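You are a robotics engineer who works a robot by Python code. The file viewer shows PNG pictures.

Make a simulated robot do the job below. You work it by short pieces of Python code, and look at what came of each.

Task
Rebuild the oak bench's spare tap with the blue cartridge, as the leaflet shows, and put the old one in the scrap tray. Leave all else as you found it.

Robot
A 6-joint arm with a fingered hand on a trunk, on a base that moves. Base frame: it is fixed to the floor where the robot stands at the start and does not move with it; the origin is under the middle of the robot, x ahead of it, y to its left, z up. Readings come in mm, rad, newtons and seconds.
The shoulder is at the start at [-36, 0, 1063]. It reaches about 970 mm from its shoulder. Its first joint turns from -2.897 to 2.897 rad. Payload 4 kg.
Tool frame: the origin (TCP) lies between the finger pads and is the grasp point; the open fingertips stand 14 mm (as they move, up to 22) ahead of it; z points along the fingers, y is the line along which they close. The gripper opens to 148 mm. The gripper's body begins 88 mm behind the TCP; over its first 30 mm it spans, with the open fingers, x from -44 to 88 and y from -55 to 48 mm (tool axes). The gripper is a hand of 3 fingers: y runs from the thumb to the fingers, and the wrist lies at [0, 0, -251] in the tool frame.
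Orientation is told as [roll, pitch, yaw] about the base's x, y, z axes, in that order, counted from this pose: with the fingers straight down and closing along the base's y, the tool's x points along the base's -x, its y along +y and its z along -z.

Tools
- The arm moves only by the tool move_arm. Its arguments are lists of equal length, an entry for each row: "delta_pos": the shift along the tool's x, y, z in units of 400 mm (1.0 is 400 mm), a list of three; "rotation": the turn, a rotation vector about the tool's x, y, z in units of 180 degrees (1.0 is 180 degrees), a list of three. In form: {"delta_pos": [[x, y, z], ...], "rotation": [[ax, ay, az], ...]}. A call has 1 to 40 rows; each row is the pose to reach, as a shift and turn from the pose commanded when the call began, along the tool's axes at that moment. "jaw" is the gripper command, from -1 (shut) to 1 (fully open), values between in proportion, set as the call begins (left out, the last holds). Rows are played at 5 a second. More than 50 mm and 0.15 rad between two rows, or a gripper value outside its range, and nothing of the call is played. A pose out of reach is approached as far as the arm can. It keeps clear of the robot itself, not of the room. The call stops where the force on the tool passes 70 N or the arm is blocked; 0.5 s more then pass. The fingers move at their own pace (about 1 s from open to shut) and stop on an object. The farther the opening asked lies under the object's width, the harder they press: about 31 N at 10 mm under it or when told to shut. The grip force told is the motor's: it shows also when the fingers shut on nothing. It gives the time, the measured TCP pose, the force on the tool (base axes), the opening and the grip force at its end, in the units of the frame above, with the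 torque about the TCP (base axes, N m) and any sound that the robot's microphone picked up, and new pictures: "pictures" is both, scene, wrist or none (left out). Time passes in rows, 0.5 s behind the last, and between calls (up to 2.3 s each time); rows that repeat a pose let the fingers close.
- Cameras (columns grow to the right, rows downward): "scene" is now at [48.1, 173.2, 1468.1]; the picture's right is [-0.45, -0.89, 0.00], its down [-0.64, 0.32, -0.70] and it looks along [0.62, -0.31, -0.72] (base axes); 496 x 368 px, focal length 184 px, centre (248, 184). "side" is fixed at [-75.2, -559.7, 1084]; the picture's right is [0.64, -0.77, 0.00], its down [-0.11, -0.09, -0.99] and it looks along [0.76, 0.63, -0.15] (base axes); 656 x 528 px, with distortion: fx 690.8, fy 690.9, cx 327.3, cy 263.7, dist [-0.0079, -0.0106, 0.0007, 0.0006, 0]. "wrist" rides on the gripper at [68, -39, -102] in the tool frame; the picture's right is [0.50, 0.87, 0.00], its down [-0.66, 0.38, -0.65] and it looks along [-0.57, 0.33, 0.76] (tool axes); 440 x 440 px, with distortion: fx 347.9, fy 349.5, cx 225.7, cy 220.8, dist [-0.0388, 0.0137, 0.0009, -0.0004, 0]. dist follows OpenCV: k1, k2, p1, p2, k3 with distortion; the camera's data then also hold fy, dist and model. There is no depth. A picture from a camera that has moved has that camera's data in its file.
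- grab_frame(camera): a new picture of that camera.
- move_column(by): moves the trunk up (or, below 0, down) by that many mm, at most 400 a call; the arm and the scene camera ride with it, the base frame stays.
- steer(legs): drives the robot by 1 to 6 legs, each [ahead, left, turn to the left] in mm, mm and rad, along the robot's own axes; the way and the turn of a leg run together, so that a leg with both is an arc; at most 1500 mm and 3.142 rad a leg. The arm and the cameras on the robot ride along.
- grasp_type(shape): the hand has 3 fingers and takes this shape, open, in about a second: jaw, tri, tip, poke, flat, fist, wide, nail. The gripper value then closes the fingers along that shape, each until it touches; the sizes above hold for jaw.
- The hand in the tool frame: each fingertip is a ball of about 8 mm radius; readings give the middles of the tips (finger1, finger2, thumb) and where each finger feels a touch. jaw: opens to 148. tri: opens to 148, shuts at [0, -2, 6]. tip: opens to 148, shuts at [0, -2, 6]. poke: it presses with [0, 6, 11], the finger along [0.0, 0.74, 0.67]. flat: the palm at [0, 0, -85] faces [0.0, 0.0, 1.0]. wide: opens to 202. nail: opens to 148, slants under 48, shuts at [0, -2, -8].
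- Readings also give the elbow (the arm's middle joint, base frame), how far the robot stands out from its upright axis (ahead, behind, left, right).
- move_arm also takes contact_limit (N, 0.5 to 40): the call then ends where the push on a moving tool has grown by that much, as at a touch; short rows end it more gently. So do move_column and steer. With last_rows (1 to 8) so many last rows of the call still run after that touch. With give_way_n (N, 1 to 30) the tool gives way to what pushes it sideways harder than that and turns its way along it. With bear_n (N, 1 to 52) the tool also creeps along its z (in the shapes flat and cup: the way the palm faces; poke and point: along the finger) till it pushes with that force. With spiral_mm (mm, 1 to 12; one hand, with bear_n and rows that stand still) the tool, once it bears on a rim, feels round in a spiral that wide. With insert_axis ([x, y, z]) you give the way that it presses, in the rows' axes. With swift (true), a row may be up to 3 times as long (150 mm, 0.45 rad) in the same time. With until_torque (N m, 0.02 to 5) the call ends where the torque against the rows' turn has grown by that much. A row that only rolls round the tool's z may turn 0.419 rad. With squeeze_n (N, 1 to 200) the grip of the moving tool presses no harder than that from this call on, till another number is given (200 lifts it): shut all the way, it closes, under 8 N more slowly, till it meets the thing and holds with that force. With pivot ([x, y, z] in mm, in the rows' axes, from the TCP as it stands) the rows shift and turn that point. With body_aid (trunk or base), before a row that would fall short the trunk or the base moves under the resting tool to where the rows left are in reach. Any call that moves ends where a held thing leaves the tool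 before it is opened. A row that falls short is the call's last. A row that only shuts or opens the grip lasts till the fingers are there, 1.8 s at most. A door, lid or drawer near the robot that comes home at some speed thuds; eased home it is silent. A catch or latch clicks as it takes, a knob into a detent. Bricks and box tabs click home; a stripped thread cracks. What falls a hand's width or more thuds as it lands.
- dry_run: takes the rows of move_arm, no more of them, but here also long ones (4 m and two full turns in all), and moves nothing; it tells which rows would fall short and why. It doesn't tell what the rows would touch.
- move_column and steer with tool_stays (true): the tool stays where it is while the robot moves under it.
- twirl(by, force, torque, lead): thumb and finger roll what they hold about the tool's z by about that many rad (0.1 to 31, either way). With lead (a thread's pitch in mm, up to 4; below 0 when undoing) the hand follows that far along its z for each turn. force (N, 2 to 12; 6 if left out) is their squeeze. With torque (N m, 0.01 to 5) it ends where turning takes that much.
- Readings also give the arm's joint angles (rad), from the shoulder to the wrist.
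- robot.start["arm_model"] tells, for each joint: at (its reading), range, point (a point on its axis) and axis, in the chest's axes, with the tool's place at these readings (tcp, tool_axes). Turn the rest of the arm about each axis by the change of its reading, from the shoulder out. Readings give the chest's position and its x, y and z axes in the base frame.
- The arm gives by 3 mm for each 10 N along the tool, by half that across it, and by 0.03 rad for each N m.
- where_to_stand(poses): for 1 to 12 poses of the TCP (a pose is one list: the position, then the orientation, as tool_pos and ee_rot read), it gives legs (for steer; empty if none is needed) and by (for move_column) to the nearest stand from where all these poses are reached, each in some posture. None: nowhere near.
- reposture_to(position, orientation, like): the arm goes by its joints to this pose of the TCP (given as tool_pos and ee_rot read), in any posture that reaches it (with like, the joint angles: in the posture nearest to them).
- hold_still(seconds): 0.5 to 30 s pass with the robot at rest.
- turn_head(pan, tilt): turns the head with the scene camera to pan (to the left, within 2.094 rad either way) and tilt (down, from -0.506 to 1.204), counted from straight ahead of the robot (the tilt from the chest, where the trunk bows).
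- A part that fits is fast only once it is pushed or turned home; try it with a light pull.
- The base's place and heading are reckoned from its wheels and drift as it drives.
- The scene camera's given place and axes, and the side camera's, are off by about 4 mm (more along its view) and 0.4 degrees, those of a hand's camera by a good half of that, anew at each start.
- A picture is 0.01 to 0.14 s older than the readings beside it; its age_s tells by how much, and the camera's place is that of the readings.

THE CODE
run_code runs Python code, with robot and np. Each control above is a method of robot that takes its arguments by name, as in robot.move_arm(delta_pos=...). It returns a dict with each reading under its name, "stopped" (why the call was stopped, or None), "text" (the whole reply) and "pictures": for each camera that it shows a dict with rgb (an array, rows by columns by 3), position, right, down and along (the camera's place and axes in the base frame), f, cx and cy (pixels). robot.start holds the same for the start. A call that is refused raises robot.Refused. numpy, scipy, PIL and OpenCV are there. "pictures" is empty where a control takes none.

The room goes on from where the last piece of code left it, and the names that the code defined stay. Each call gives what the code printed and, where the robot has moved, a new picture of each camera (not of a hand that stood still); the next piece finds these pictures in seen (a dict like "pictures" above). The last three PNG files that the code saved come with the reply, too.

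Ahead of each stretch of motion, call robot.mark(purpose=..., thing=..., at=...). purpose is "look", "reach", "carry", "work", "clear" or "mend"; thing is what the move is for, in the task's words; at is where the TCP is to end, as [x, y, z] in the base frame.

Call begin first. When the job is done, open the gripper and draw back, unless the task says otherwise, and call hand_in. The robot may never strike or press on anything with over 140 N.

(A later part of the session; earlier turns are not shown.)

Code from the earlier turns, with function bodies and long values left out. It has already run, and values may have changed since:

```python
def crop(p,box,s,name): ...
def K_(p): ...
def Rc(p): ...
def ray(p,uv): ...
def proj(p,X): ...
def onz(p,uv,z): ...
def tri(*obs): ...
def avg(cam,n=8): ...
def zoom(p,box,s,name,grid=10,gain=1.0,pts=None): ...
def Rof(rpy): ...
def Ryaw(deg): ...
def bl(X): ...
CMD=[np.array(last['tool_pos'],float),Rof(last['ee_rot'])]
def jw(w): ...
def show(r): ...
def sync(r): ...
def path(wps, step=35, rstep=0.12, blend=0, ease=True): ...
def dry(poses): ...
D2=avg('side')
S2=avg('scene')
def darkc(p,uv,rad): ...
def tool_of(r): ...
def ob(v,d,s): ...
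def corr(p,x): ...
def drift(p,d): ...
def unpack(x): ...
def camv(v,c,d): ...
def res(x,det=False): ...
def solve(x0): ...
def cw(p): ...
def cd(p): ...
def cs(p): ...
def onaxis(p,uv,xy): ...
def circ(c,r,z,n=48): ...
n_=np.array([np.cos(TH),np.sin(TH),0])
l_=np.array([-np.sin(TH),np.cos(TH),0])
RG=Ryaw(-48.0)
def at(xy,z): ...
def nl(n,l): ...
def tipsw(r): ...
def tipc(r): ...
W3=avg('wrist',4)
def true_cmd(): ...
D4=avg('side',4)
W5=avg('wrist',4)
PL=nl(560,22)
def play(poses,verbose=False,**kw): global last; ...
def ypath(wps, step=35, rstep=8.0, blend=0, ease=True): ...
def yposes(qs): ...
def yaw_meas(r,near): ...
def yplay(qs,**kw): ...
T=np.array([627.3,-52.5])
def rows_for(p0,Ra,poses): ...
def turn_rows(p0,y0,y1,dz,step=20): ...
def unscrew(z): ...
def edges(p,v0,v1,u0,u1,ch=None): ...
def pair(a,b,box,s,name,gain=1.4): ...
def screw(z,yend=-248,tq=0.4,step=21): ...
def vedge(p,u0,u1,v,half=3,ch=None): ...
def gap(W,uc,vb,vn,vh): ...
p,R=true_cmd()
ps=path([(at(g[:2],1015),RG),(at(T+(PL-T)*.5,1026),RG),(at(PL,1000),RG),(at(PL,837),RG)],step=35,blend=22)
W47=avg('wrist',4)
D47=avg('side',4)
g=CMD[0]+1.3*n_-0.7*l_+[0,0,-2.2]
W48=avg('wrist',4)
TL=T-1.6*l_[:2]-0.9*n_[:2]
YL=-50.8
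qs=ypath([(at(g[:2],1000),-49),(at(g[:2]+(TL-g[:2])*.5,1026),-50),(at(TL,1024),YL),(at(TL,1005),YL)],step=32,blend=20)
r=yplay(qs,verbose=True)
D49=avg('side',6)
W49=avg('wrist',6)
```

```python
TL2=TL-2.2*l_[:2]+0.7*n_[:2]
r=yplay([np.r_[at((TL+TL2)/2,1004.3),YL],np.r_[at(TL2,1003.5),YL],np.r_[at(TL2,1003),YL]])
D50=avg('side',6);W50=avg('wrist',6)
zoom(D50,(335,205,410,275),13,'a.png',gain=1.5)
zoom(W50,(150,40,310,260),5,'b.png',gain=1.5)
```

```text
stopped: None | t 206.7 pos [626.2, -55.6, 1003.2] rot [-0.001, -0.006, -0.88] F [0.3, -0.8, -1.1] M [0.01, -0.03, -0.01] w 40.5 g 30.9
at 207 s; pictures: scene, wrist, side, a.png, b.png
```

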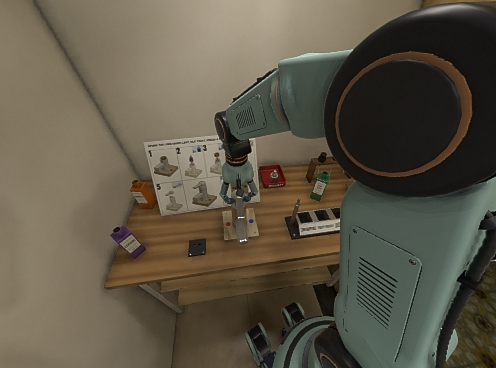

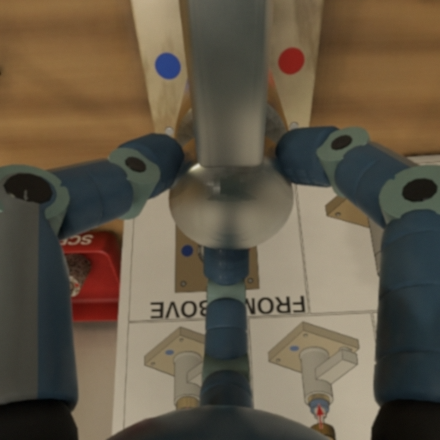

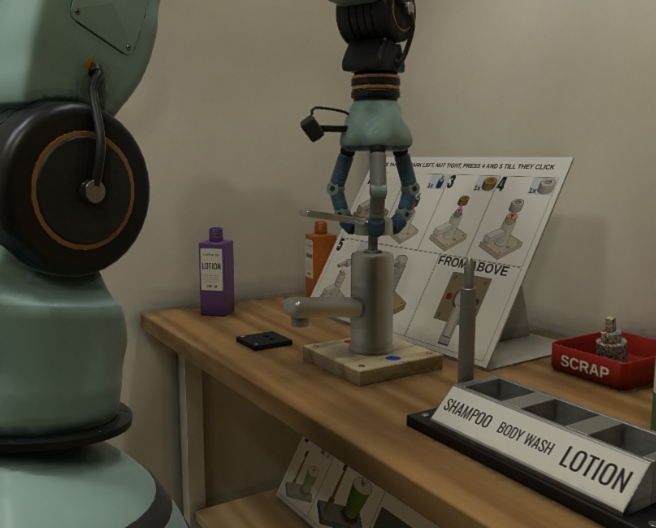

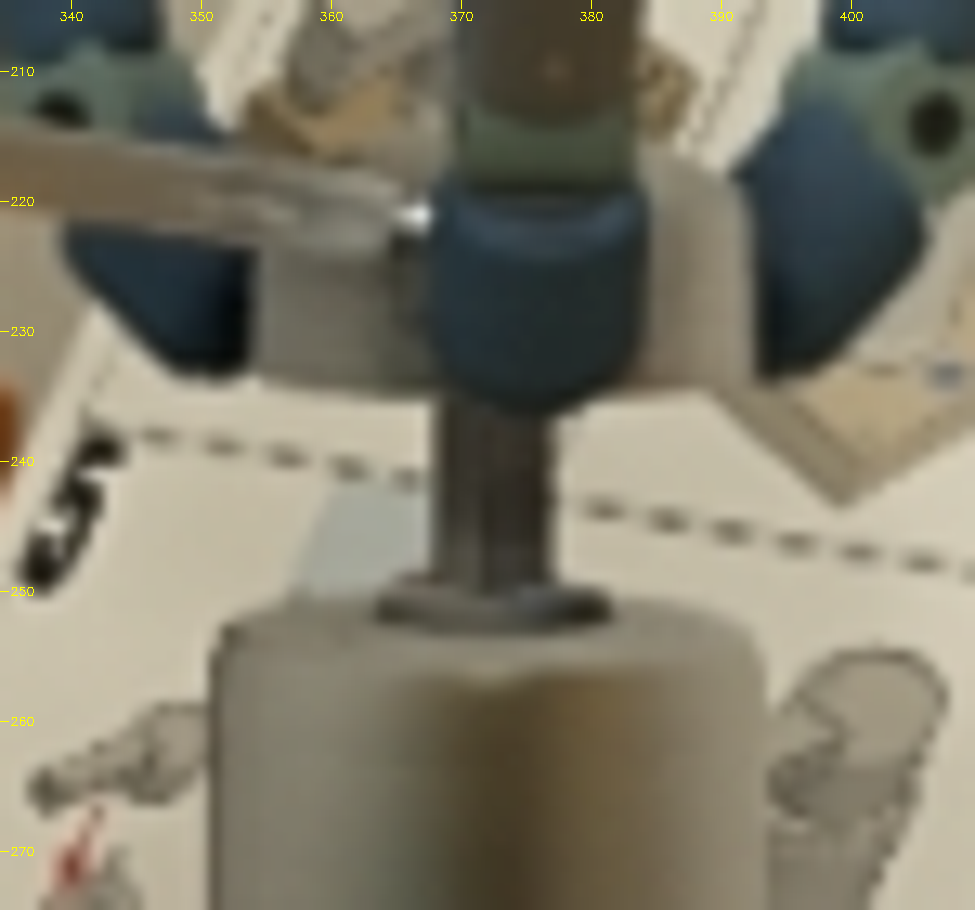

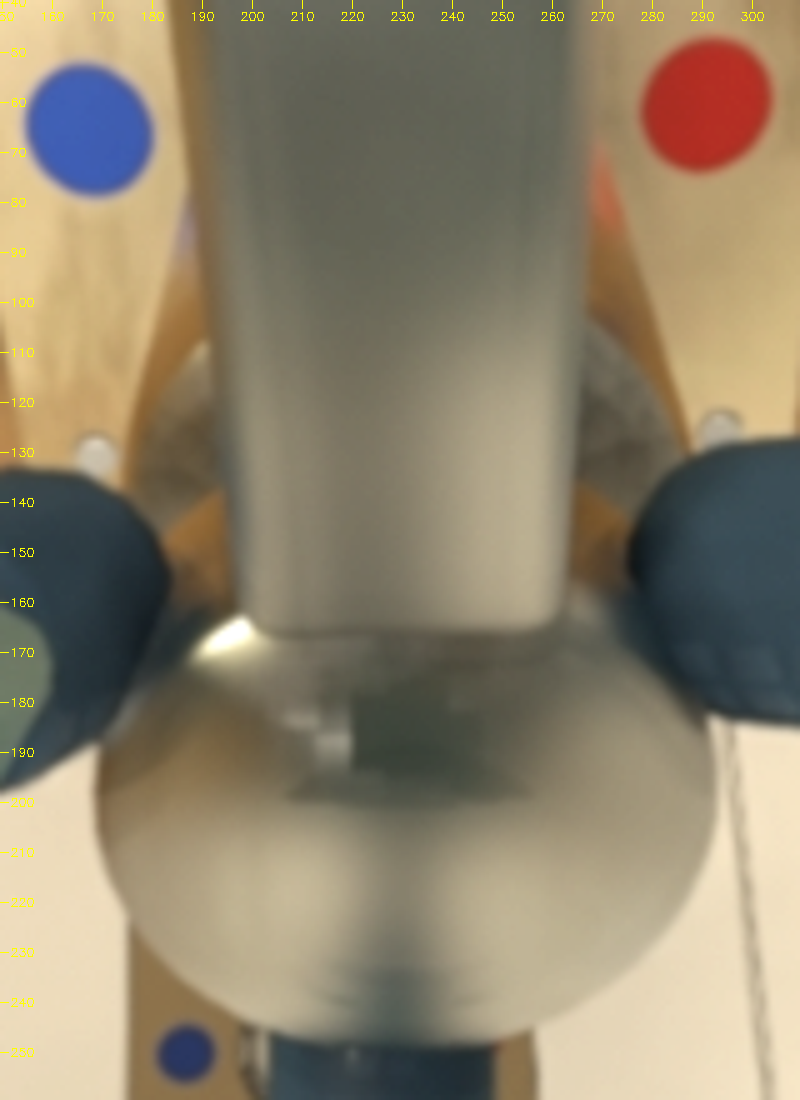

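```python
TL3=TL2-0.45*n_[:2]
qs=[np.r_[at(TL3,z),YL] for z in [1002,1000.5,999,997,994.5,992,989.5,987,985,983.5,982,980.5,979]]
r=yplay(qs,contact_limit=7,verbose=True)
D51=avg('side',6);W51=avg('wrist',6)
pair(D4,D51,(295,215,405,275),7,'a.png')
```

```text
clock: 209.9
tool_pos: [624.5, -56.2, 983.9]
ee_rot: [0.003, 0.0, -0.88]
force: [-3.1, 0.5, -0.3]
moment: [0.07, 0.0, -0.03]
grip_width: 40.7
grasp_force: 30.8
fingertips: [[25.7, 15.4, 4.1], [-23.1, 15.5, 4.9], [-0.7, -24.6, 5.3]]
touch: [[21.1, 12.6, 4.5], [-19.0, 13.1, 4.4], [0.0, -21.1, 5.5]]
joint angles: [-0.052, 0.126, 0.0, 1.908, -0.012, 0.932, -0.632]
joints allow a turn about the tool's z of: [3.491, -2.269]
heard: snap
stopped in row 13: the force on the tool changed by as much as was asked; the commanded pose now lies on the row's line, as far along as the tool got
at 210 s; pictures: scene, wrist, side, a.png
```

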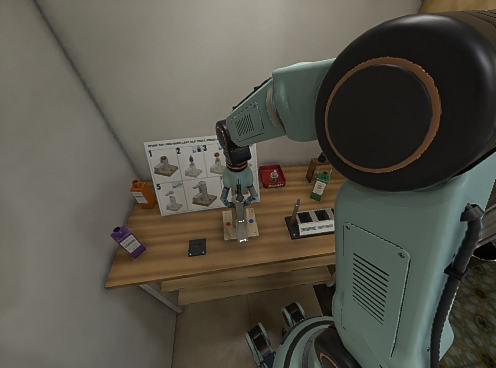

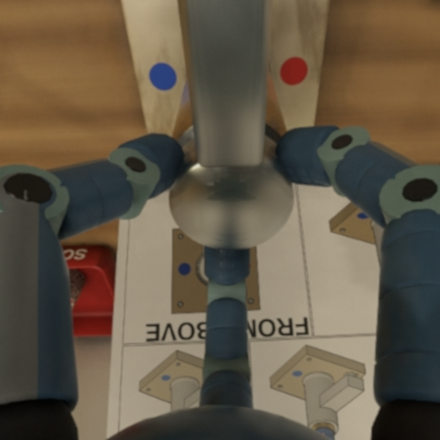

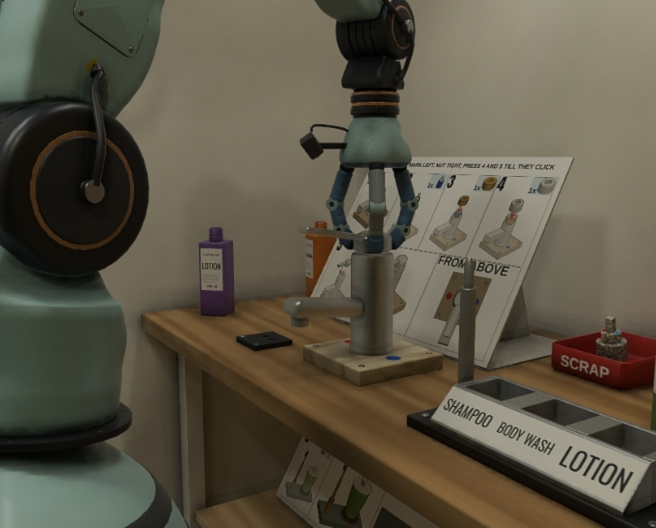

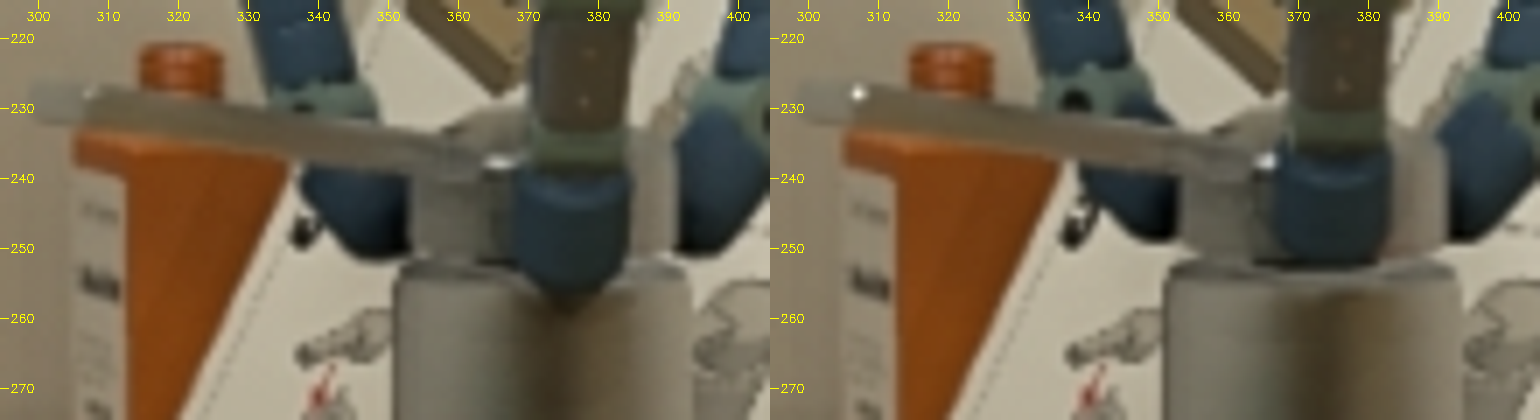

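```python
p,R=true_cmd();print(p,CMD[0]);CMD[0][2]=p[2]
g=CMD[0].copy()
robot.mark(purpose='work',thing="spare tap's lever",at=list(g))
r=yplay([np.r_[g+[0,0,d],YL] for d in np.arange(.6,4.9,.6)],contact_limit=3,verbose=True)
D52=avg('side',6)
pair(D4,D52,(295,215,405,275),7,'a.png')
```

```text
[625.24 -55.69 983.37] [625.51 -55.91 983.9 ]
clock: 211.1
tool_pos: [624.4, -56.2, 983.9]
ee_rot: [0.003, 0.001, -0.882]
force: [-1.1, -0.4, -0.2]
moment: [0.07, 0.0, 0.0]
grip_width: 40.7
grasp_force: 31.1
fingertips: [[25.7, 15.4, 4.1], [-23.1, 15.5, 4.9], [-0.7, -24.6, 5.3]]
touch: [[21.1, 12.9, 4.7], [-19.2, 12.4, 4.9], [0.3, -20.4, 5.4]]
joint angles: [-0.051, 0.124, 0.0, 1.909, -0.009, 0.932, -0.634]
joints allow a turn about the tool's z of: [3.491, -2.269]
stopped in row 4: the force on the tool changed by as much as was asked; the commanded pose now lies on the row's line, as far along as the tool got
at 211 s; pictures: scene, wrist, side, a.png
```

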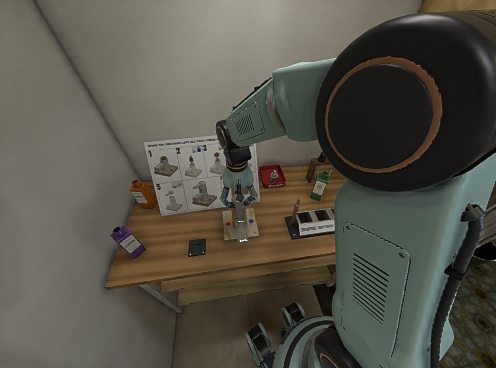

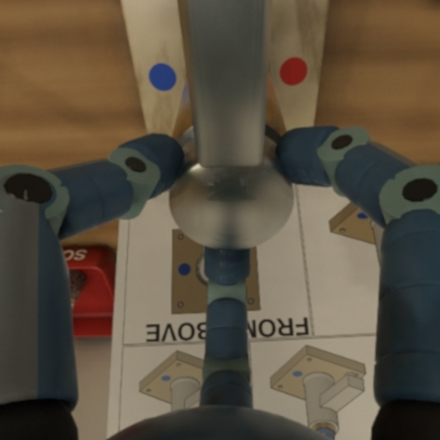

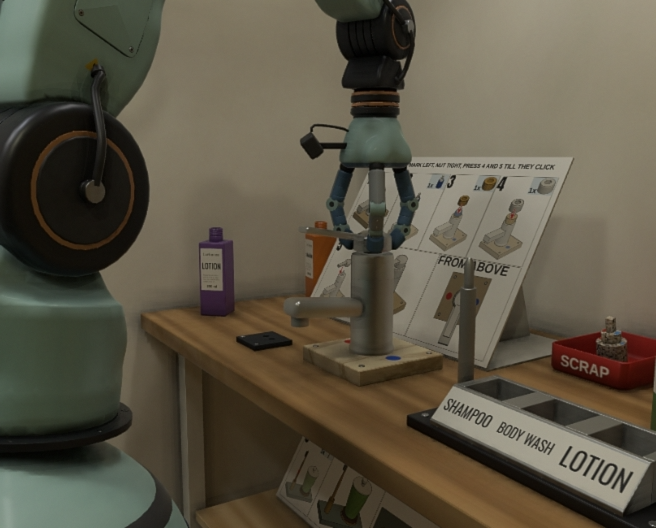

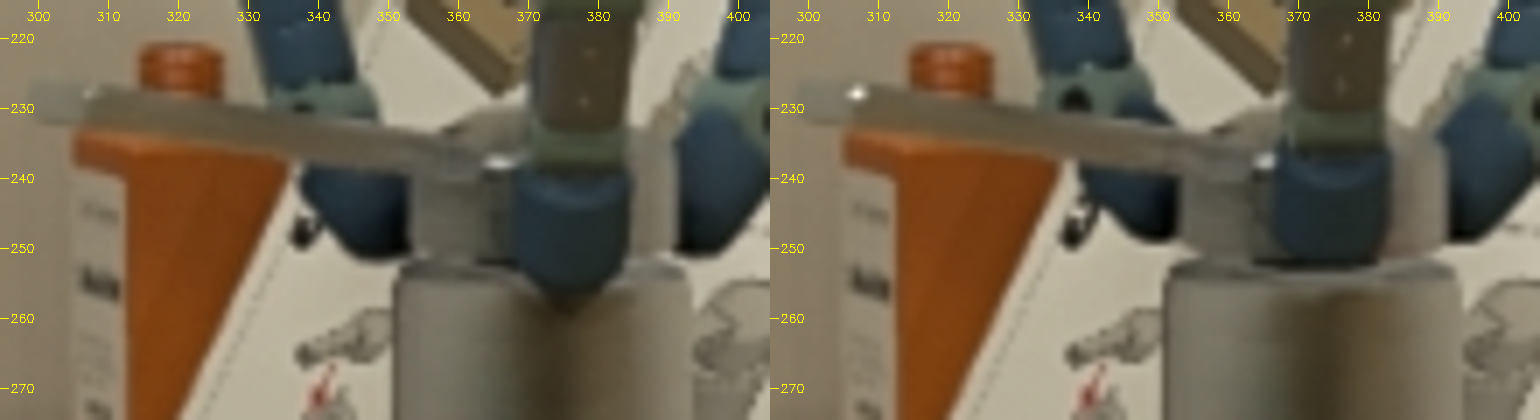

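```python
g=CMD[0].copy()
E=np.array([520,-25,1100.])
robot.mark(purpose='clear',thing="spare tap's lever",at=list(E))
r=yplay([np.r_[g,YL],np.r_[g+[0,0,.4],YL]],jaw=jw(90))
qs=ypath([(at(g[:2],1065),YL),(E,YL)],step=35,blend=25)
r=yplay(qs,jaw=1,verbose=True)
D53=avg('side',6);S53=avg('scene',6);W53=avg('wrist',4)
pair(D2,D53,(180,195,656,430),1.7,'a.png')
pair(S2,S53,(95,125,415,300),2.5,'b.png',gain=1.1)
pair(D2,D53,(280,215,410,360),6,'c.png')
```

```text
stopped: None | t 212.4 pos [626.2, -56.1, 984.9] rot [0.0, -0.002, -0.879] F [0.2, -0.6, 0.1] M [0.03, 0.01, 0.0] w 89.4 g 0.0
clock: 214.5
tool_pos: [520.3, -23.5, 1099.5]
ee_rot: [-0.001, -0.002, -0.882]
force: [-1.2, 0.1, -0.5]
moment: [0.0, 0.03, 0.01]
grip_width: 147.3
grasp_force: 0.1
fingertips: [[71.1, 40.9, 5.7], [-70.9, 41.5, 6.0], [-0.2, -82.5, 6.1]]
joint angles: [-0.185, -0.248, 0.0, 2.014, -0.037, 1.201, -0.496]
joints allow a turn about the tool's z of: [3.491, -2.443]
at 214 s; pictures: scene, wrist, side, a.png, b.png, c.png
```

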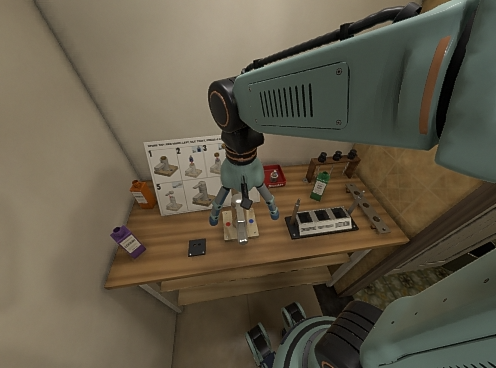

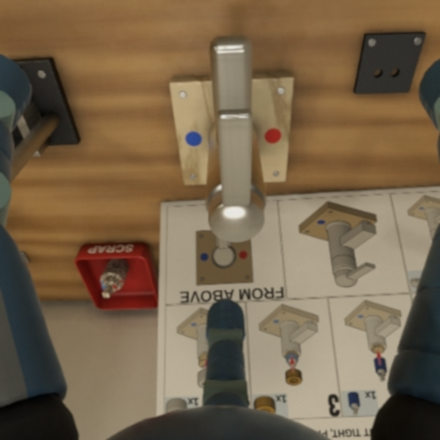

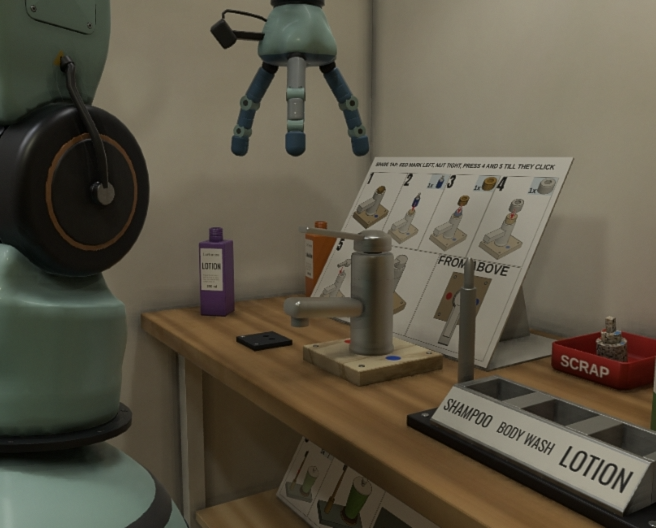

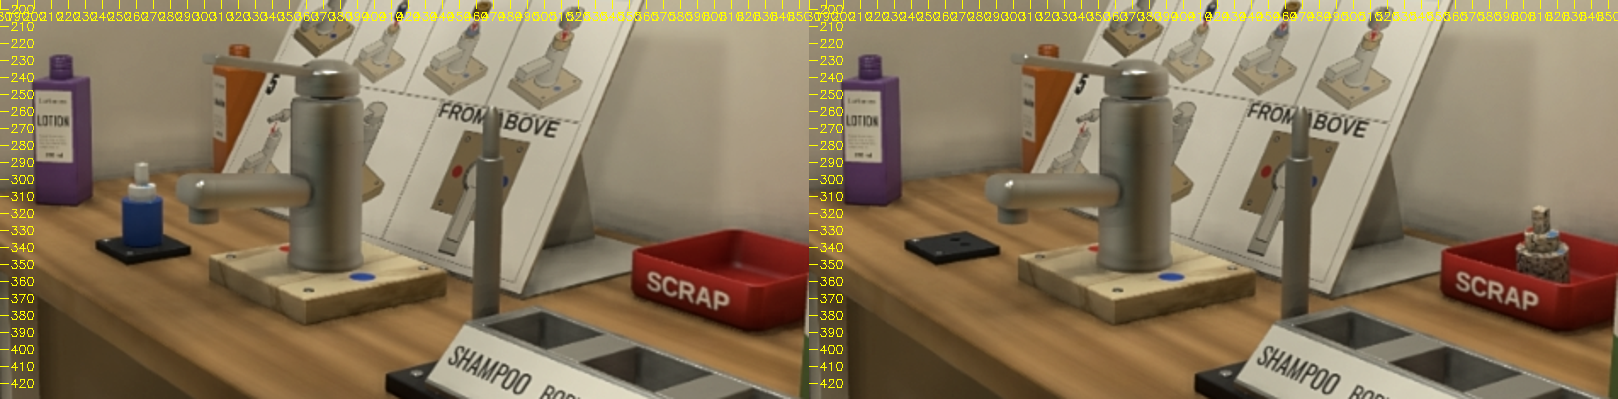

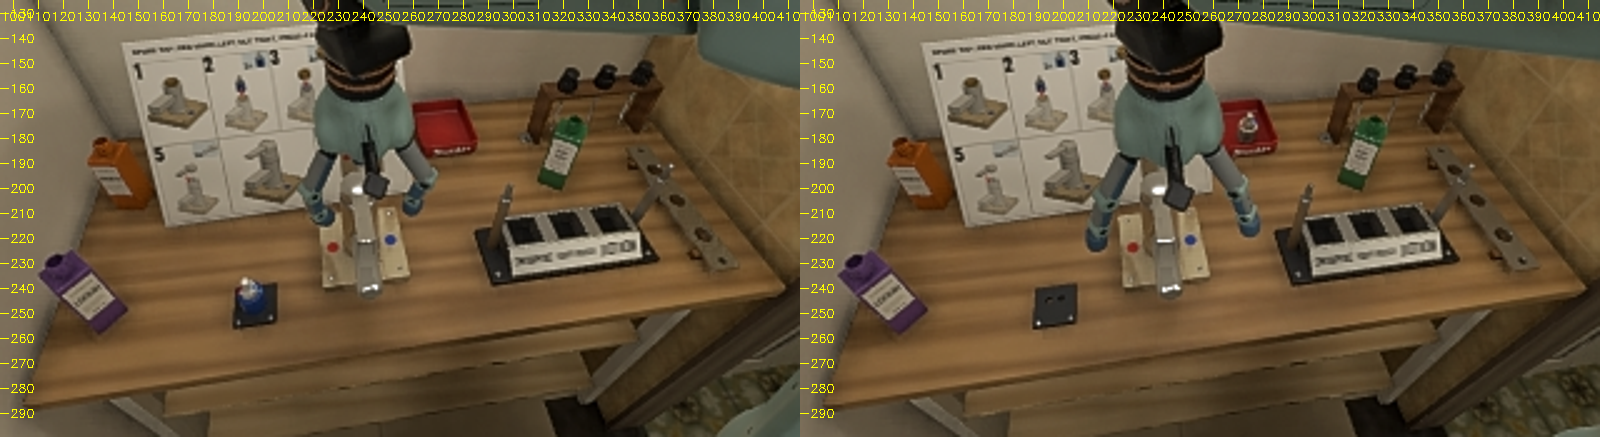

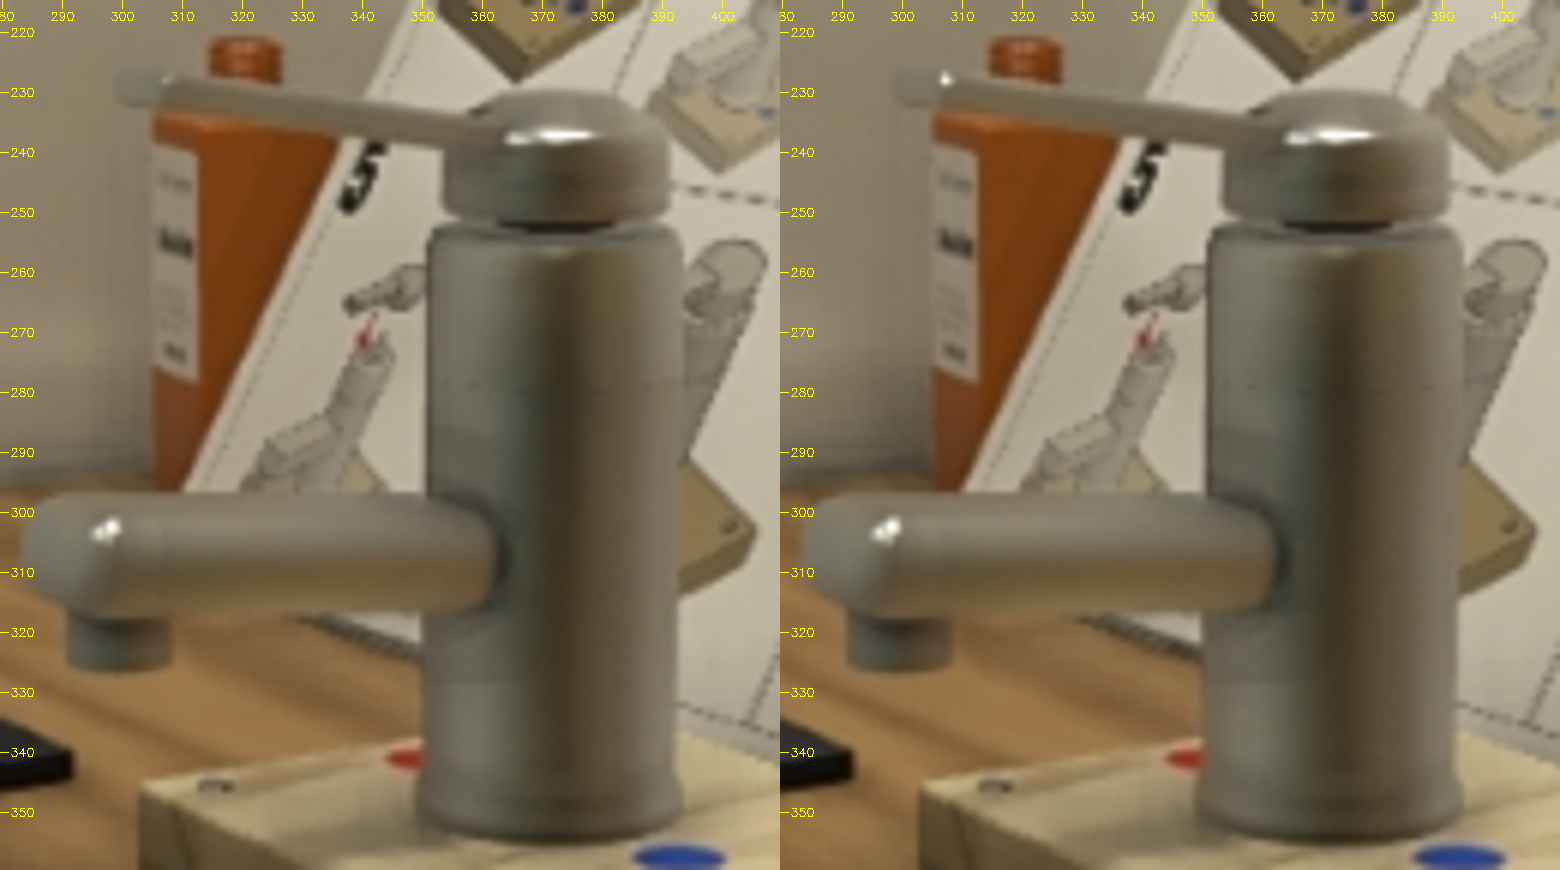

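Request:
hand_in()

```text
Handed in.
```

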